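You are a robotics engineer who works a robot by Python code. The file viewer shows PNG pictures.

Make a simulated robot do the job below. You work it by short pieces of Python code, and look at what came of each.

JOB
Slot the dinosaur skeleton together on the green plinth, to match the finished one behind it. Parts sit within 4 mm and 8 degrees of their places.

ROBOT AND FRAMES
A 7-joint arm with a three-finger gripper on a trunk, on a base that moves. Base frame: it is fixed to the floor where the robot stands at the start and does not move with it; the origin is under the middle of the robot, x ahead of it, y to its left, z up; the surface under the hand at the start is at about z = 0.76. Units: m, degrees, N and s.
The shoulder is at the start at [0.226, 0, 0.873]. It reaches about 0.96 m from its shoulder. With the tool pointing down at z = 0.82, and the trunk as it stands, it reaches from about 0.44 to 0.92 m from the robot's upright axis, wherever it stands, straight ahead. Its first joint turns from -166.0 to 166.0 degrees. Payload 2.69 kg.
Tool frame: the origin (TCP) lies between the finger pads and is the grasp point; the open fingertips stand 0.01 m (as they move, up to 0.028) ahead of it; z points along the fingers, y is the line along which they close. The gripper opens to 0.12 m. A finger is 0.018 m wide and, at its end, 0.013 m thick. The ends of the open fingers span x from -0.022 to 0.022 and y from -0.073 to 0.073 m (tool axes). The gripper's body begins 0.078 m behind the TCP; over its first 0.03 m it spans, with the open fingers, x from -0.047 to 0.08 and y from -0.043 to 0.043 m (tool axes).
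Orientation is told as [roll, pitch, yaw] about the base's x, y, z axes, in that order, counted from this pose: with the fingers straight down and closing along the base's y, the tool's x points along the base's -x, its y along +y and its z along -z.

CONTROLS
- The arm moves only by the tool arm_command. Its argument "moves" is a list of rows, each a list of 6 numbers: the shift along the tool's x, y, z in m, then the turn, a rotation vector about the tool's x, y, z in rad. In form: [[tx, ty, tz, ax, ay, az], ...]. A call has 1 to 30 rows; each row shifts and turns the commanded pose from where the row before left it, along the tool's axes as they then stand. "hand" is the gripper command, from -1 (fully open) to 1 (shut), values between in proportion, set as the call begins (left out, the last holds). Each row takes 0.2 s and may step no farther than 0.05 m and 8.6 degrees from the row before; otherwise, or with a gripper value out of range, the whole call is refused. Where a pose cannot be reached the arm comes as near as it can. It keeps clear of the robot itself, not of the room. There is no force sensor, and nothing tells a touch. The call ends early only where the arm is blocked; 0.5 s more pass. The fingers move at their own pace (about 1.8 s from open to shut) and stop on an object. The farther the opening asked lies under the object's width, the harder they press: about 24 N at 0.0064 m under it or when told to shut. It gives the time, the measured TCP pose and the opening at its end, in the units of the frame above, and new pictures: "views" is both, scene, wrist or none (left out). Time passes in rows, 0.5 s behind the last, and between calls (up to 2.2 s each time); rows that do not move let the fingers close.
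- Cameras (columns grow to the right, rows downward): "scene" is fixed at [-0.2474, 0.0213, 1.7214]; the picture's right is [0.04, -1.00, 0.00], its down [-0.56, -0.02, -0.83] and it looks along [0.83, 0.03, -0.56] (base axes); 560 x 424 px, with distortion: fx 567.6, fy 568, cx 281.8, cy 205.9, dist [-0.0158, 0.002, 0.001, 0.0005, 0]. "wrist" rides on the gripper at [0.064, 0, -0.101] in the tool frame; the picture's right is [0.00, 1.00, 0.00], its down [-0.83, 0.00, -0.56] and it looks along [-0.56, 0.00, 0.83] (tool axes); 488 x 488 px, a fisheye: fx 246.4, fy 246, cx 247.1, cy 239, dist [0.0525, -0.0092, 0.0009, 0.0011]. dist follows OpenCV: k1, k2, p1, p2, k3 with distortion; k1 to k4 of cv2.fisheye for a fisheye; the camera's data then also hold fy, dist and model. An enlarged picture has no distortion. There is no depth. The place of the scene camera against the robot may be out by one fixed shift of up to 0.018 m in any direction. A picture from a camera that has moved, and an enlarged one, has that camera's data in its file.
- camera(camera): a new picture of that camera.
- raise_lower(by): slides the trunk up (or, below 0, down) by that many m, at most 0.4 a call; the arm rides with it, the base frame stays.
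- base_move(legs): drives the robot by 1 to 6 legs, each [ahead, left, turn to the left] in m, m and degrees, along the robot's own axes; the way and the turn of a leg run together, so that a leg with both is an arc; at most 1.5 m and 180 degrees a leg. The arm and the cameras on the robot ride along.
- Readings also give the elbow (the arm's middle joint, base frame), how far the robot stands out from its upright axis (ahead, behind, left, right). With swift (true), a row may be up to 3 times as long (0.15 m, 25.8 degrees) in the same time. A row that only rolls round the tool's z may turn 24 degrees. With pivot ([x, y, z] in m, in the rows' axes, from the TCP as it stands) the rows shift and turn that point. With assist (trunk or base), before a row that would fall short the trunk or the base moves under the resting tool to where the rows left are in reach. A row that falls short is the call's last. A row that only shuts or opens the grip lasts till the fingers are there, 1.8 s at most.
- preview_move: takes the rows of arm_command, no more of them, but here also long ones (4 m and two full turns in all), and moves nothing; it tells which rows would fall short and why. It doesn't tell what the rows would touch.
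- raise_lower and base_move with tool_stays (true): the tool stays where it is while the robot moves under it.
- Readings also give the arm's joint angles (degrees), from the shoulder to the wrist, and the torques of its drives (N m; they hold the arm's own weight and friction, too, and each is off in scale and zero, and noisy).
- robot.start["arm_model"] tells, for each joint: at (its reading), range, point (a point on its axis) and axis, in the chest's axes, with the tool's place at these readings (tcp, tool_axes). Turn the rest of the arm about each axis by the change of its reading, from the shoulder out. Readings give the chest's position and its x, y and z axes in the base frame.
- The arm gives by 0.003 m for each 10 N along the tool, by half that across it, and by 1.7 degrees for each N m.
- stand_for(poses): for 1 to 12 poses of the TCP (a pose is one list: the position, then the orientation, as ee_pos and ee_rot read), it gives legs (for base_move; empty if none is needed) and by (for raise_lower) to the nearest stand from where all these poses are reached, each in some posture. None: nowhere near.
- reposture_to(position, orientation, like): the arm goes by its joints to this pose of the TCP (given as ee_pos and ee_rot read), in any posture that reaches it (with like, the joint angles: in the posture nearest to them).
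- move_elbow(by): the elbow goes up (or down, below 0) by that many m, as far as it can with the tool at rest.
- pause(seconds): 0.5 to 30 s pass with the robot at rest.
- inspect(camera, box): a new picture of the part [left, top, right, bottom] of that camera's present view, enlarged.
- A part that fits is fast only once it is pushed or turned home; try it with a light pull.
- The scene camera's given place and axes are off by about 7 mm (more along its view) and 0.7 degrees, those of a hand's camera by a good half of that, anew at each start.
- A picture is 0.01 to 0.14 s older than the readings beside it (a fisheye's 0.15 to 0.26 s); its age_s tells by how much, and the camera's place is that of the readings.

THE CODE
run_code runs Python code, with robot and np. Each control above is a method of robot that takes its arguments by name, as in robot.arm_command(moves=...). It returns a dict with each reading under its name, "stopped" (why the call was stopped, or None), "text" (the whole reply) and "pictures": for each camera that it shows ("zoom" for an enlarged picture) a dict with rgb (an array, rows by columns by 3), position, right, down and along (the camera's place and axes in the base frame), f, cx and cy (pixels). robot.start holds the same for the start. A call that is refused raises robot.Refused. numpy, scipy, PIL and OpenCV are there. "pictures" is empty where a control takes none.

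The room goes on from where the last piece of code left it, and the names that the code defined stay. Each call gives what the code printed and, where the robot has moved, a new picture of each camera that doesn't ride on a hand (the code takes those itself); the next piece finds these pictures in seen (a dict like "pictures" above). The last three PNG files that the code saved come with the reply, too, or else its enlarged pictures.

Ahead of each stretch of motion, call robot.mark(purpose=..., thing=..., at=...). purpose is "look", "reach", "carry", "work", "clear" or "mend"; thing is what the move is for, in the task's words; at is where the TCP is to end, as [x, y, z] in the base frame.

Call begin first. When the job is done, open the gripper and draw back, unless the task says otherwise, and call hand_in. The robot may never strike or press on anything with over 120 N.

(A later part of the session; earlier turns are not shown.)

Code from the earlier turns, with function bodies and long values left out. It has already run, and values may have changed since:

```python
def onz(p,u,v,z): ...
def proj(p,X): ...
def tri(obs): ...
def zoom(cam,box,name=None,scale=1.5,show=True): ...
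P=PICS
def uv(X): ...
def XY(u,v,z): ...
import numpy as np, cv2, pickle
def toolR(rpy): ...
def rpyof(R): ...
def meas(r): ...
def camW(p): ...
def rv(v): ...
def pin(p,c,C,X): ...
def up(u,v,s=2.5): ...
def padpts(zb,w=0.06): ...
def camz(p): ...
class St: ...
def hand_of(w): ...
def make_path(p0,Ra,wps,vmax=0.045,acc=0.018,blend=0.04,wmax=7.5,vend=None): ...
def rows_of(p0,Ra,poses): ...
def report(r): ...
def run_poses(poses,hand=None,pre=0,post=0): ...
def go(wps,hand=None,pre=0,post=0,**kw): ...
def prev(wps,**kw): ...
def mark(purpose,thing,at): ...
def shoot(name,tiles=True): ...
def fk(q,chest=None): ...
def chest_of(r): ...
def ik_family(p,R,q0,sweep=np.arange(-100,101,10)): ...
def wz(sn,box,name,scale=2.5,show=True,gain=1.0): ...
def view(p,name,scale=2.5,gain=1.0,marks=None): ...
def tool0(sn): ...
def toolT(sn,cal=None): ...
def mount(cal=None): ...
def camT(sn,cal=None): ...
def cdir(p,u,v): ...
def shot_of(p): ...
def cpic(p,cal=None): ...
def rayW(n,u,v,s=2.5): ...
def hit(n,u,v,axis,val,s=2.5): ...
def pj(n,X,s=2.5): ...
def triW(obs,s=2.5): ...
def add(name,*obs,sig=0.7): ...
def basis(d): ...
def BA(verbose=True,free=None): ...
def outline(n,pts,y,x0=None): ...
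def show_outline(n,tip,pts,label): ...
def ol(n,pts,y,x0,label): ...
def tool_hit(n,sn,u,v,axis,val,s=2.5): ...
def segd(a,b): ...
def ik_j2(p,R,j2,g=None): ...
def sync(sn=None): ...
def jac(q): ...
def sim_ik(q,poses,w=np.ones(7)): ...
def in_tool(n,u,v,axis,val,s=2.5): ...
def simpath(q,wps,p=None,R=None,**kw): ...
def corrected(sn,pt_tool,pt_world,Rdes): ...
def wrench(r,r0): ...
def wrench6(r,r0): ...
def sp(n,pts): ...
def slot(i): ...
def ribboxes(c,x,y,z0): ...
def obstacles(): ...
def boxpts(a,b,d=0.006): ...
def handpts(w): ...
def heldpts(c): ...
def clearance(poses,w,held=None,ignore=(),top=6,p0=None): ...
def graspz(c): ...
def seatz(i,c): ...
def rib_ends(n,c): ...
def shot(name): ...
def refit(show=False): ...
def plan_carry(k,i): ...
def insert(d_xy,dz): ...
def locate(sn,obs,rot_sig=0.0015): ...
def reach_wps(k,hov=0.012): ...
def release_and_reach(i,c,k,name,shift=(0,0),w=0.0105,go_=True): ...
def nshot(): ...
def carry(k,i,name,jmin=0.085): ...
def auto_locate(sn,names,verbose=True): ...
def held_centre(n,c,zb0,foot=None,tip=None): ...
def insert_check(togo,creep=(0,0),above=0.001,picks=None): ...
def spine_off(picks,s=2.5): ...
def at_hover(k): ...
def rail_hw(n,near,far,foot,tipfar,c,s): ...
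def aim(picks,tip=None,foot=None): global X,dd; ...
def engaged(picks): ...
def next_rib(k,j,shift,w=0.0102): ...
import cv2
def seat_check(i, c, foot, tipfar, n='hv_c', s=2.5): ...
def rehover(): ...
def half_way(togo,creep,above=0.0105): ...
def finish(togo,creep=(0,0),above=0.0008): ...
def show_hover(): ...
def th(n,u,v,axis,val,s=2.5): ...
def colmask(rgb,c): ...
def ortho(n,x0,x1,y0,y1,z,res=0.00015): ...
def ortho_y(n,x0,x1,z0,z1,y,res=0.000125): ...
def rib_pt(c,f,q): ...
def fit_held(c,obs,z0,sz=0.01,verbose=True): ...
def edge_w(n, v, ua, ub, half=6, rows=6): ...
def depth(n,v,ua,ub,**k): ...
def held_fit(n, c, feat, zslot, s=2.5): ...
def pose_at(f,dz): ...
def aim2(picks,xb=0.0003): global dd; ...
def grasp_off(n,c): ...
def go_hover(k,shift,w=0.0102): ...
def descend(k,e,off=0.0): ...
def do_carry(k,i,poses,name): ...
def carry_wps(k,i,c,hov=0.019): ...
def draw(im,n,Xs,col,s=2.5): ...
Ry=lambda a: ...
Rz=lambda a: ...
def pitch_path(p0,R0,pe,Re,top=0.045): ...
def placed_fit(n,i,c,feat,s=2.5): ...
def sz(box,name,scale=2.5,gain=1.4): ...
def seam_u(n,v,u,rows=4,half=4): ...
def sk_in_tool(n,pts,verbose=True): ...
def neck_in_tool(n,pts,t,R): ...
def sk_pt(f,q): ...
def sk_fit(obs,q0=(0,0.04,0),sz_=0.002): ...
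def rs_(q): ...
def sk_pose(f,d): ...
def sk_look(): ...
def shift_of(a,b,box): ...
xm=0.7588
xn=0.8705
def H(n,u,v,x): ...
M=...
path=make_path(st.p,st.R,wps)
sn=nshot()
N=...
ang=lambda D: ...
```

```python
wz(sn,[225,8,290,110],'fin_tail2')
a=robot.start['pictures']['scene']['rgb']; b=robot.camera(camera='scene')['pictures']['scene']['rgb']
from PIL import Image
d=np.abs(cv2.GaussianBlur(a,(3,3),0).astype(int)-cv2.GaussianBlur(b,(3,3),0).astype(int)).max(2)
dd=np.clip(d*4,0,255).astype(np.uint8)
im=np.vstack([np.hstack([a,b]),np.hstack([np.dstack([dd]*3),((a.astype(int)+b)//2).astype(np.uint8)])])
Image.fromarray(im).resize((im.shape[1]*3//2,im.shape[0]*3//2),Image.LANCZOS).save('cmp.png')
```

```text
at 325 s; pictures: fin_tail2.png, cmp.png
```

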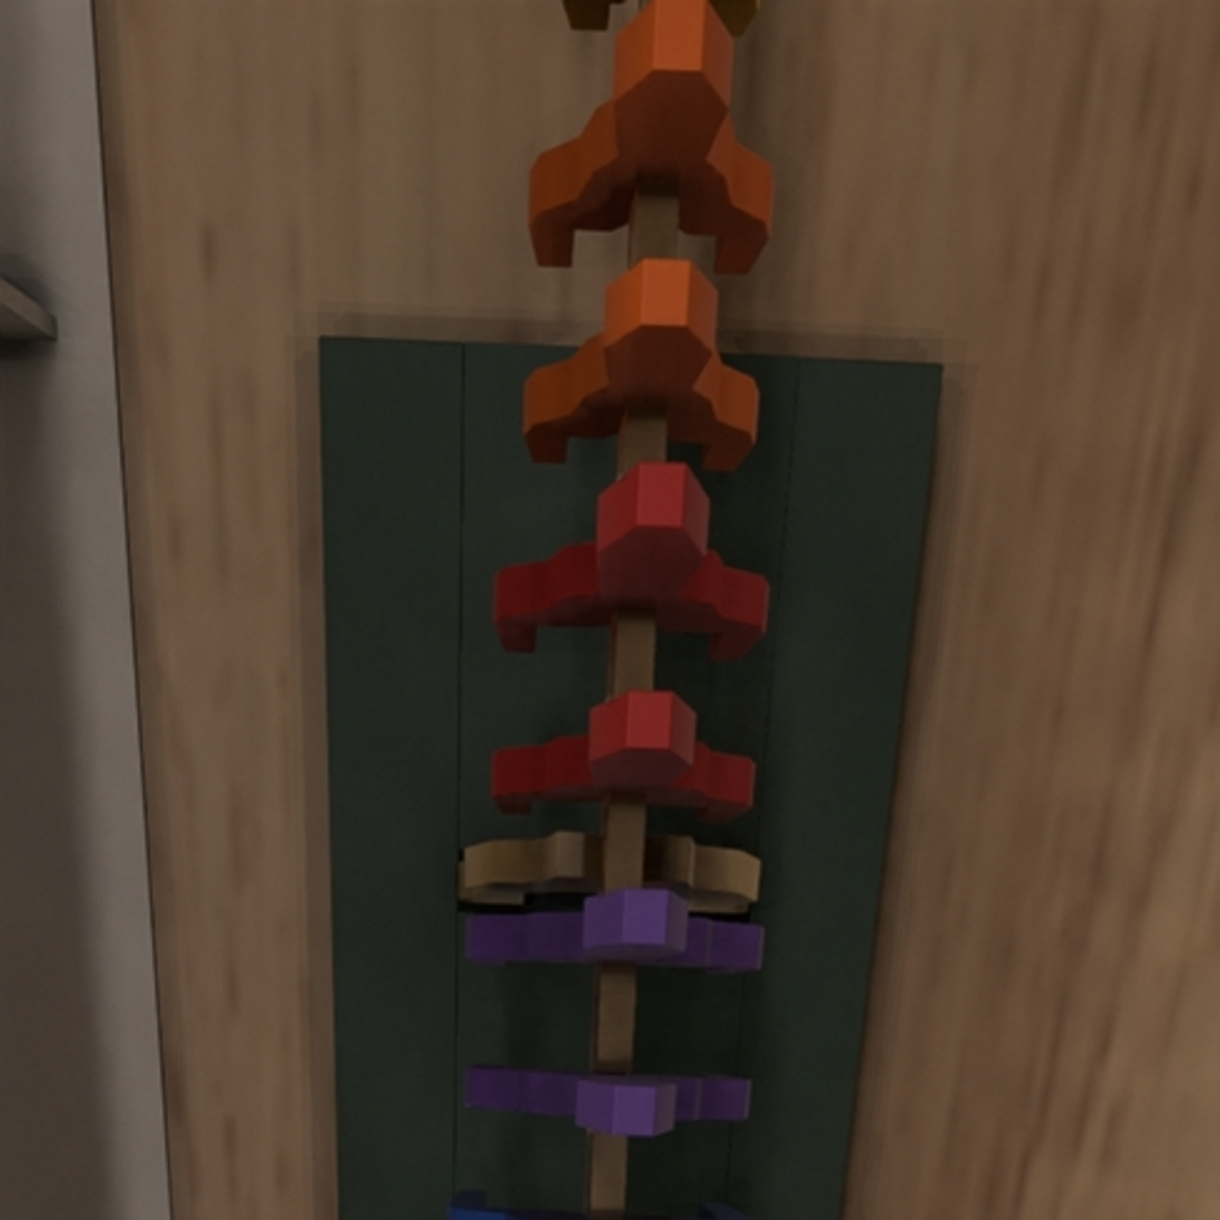

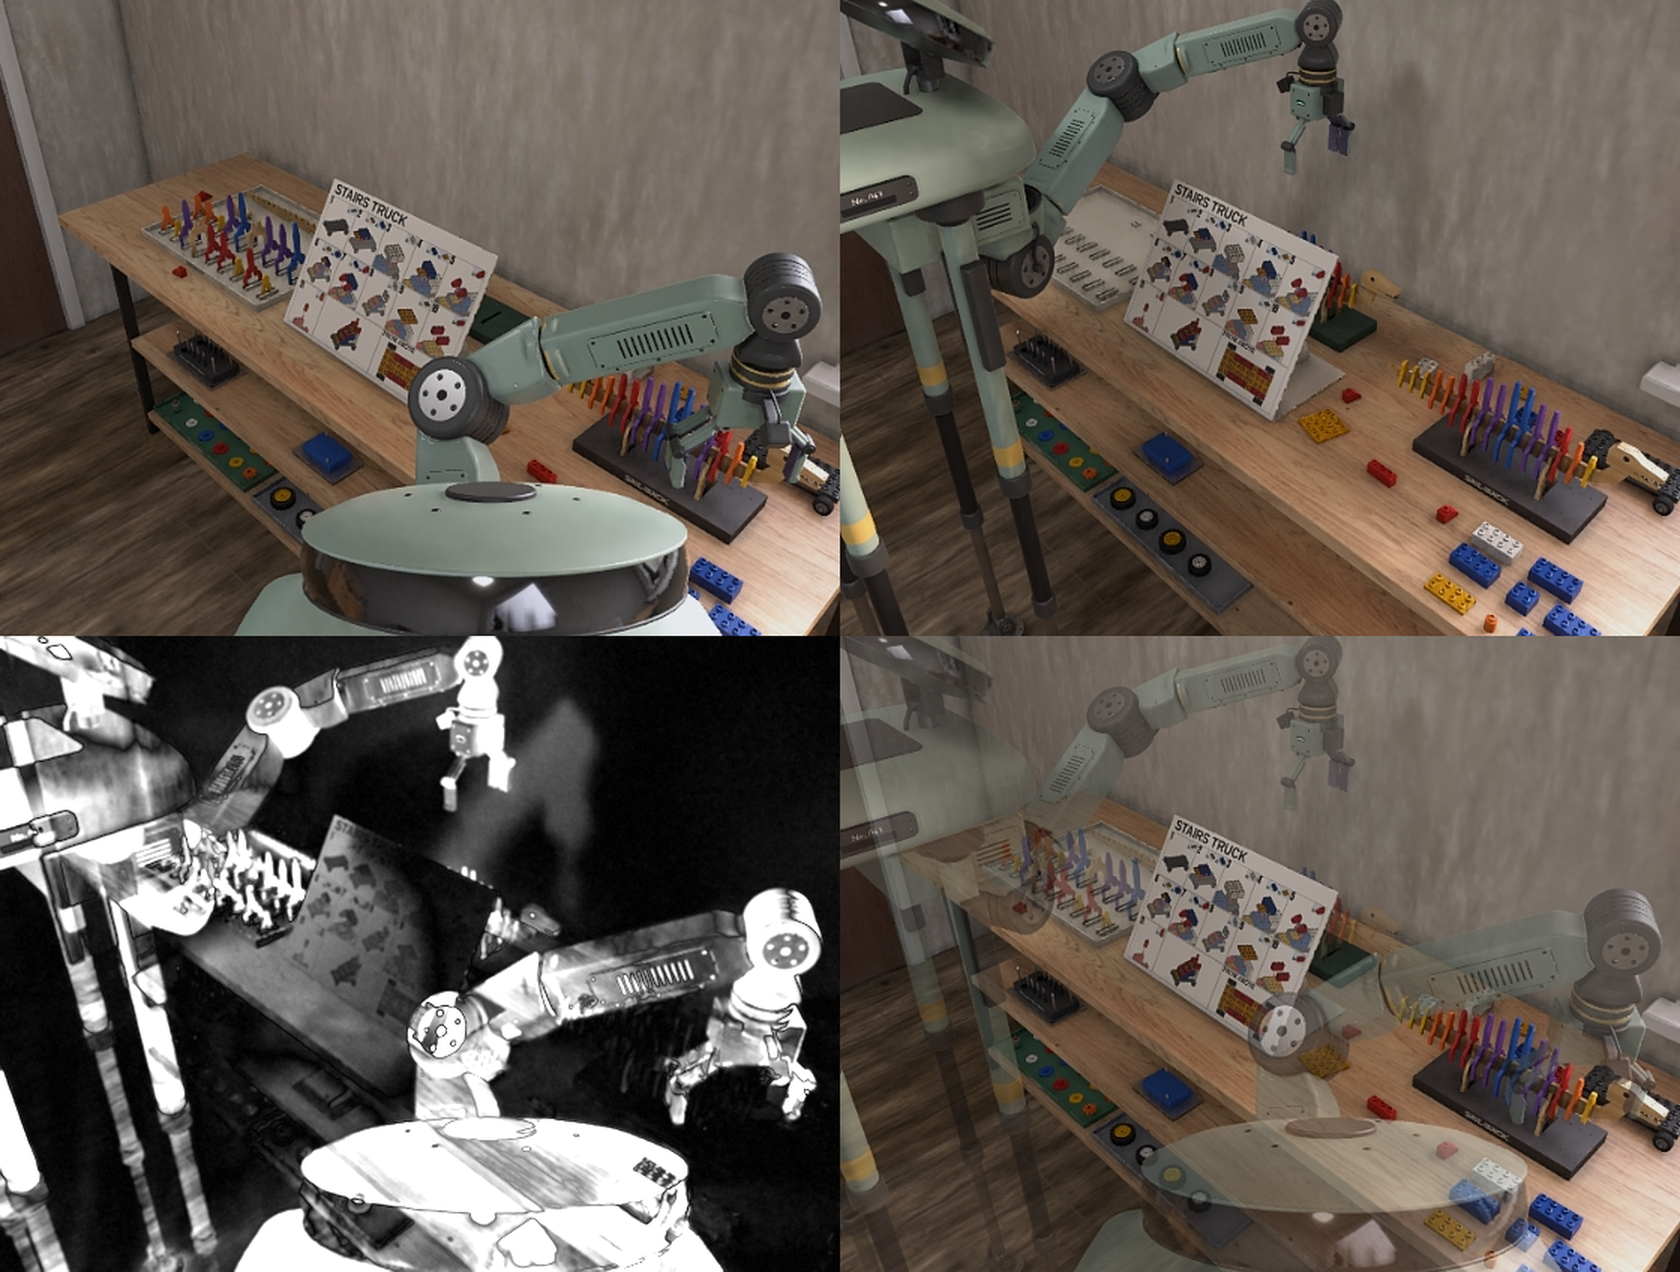

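```python
wz(sn,[90,0,400,150],'fin_tail3',show=False)
wz(sn,[0,0,488,488],'fin_all',show=False)
for n in ['fin_tail3','fin_all']:
    print(P[n]['rgb'].shape,P[n].get('f'))
im=P['fin_tail3']['rgb']
Image.fromarray(np.clip(im*1.4,0,255).astype(np.uint8)).resize((im.shape[1]*2,im.shape[0]*2),Image.LANCZOS).save('t3.png')
im=P['fin_all']['rgb'][5:135,225:290]
Image.fromarray(np.clip(im*1.4,0,255).astype(np.uint8)).resize((im.shape[1]*8,im.shape[0]*8),Image.LANCZOS).save('t4.png')
```

```text
(488, 488, 3) 229.4
(488, 488, 3) 113.8
at 325 s; pictures: t3.png, t4.png
```

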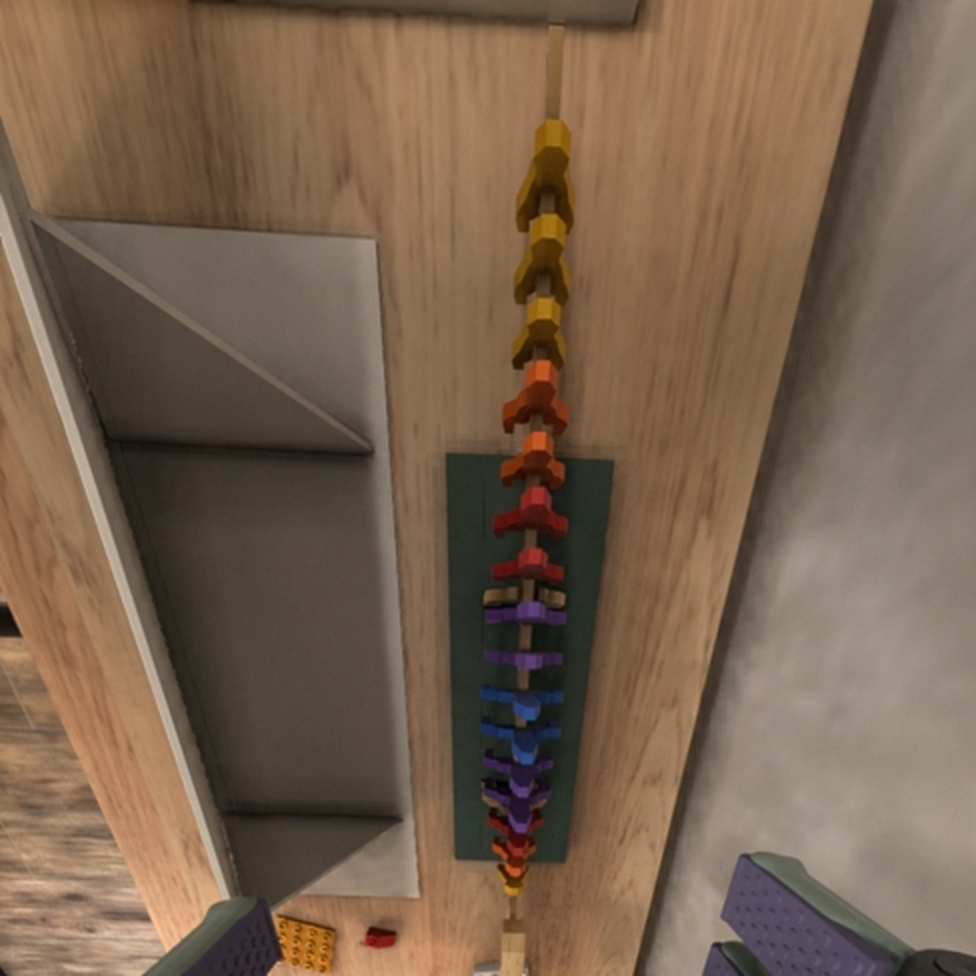

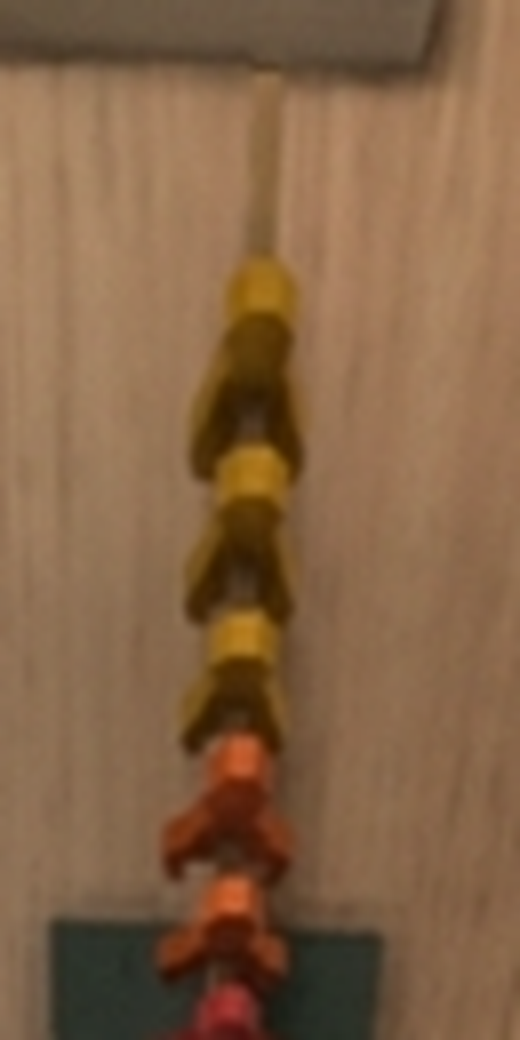

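```python
mt={16:(100,109),15:(150,135),14:(204,160),13:(261,157),12:(316,183),11:(375,173),10:(433,201),9:(499,190),8:(558,219),7:(626,209),6:(689,239),5:(743,312),4:(809,346),3:(864,418),2:(921,492),1:(979,559)}
wt={16:('fin_tail3',553*1.25,135*1.25),15:('fin_tail3',548*1.25,227*1.25),14:('fin_tail3',544*1.25,310*1.25),13:('fin_tail3',541*1.25,372*1.25),12:('fin_tail',685,285),11:('fin_tail',684,488),10:('fin_tail',673,715),9:('fin_tail',662,914),8:('fin_tail',655,1108),7:('fin_mid',732,364),6:('fin_mid',718,625),5:('fin_mid',692,820),4:('fin_mid',683,1028),3:('fin_mid',664,1168),2:('fin_head',704,366),1:('fin_head',689,503)}
out=[]
for k in range(1,17):
    m=np.array(hit('model_all',*mt[k],0,xm)); n,u,v=wt[k]
    w=np.array(hit(n,u,v,2,m[2]))
    out.append([k,w[0],w[1]-m[1]])
    print(k,'model',np.round(m,4),'mine',np.round(w,4),'dy',round(w[1]-m[1],4))
o=np.array(out)
for c,nm in ((1,'x'),(2,'dy')):
    f=np.polyfit(o[:,0],o[:,c],1); print(nm,'mean',o[:,c].mean().round(4),'resid mm',np.round((o[:,c]-np.polyval(f,o[:,0]))*1000,1),'slope mm/rib',round(f[0]*1000,2))
```

```text
1 model [0.7588 0.1666 0.8811] mine [0.8712 0.7046 0.8811] dy 0.538
2 model [0.7588 0.1885 0.8937] mine [0.8711 0.7267 0.8937] dy 0.5382
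3 model [0.7588 0.2109 0.9092] mine [0.8706 0.7484 0.9092] dy 0.5375
4 model [0.7588 0.2327 0.9244] mine [0.8708 0.7704 0.9244] dy 0.5377
5 model [0.7588 0.2553 0.9243] mine [0.8703 0.7923 0.9243] dy 0.5371
6 model [0.7588 0.2773 0.9403] mine [0.8705 0.8145 0.9403] dy 0.5371
7 model [0.7588 0.2995 0.9395] mine [0.8702 0.8363 0.9395] dy 0.5367
8 model [0.7588 0.3212 0.9231] mine [0.8696 0.8585 0.9231] dy 0.5373
9 model [0.7588 0.3431 0.9225] mine [0.8689 0.8803 0.9225] dy 0.5372
10 model [0.7588 0.3654 0.9054] mine [0.8697 0.9026 0.9054] dy 0.5372
11 model [0.7588 0.388  0.9043] mine [0.8694 0.9248 0.9043] dy 0.5368
12 model [0.7588 0.4092 0.8882] mine [0.8688 0.9466 0.8882] dy 0.5374
13 model [0.7588 0.4316 0.8868] mine [0.8681 0.9685 0.8868] dy 0.5369
14 model [0.7588 0.4537 0.8733] mine [0.8685 0.991  0.8733] dy 0.5373
15 model [0.7588 0.4768 0.8715] mine [0.8682 1.0136 0.8715] dy 0.5368
16 model [0.7588 0.4987 0.871 ] mine [0.8681 1.0353 0.871 ] dy 0.5366
x mean 0.8696 resid mm [-0.1  0.1 -0.2  0.2 -0.1  0.4  0.3 -0.1 -0.6  0.4  0.3 -0.1 -0.6  0.   0.   0.2] slope mm/rib -0.22
dy mean 0.5373 resid mm [ 0.2  0.5 -0.1  0.2 -0.4 -0.3 -0.6  0.   0.   0.1 -0.3  0.4 -0.   0.4  0.  -0.1] slope mm/rib -0.07
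at 325 s; pictures: none, as the robot has not moved
```

Request:
hand_in()

```text
Handed in.
```

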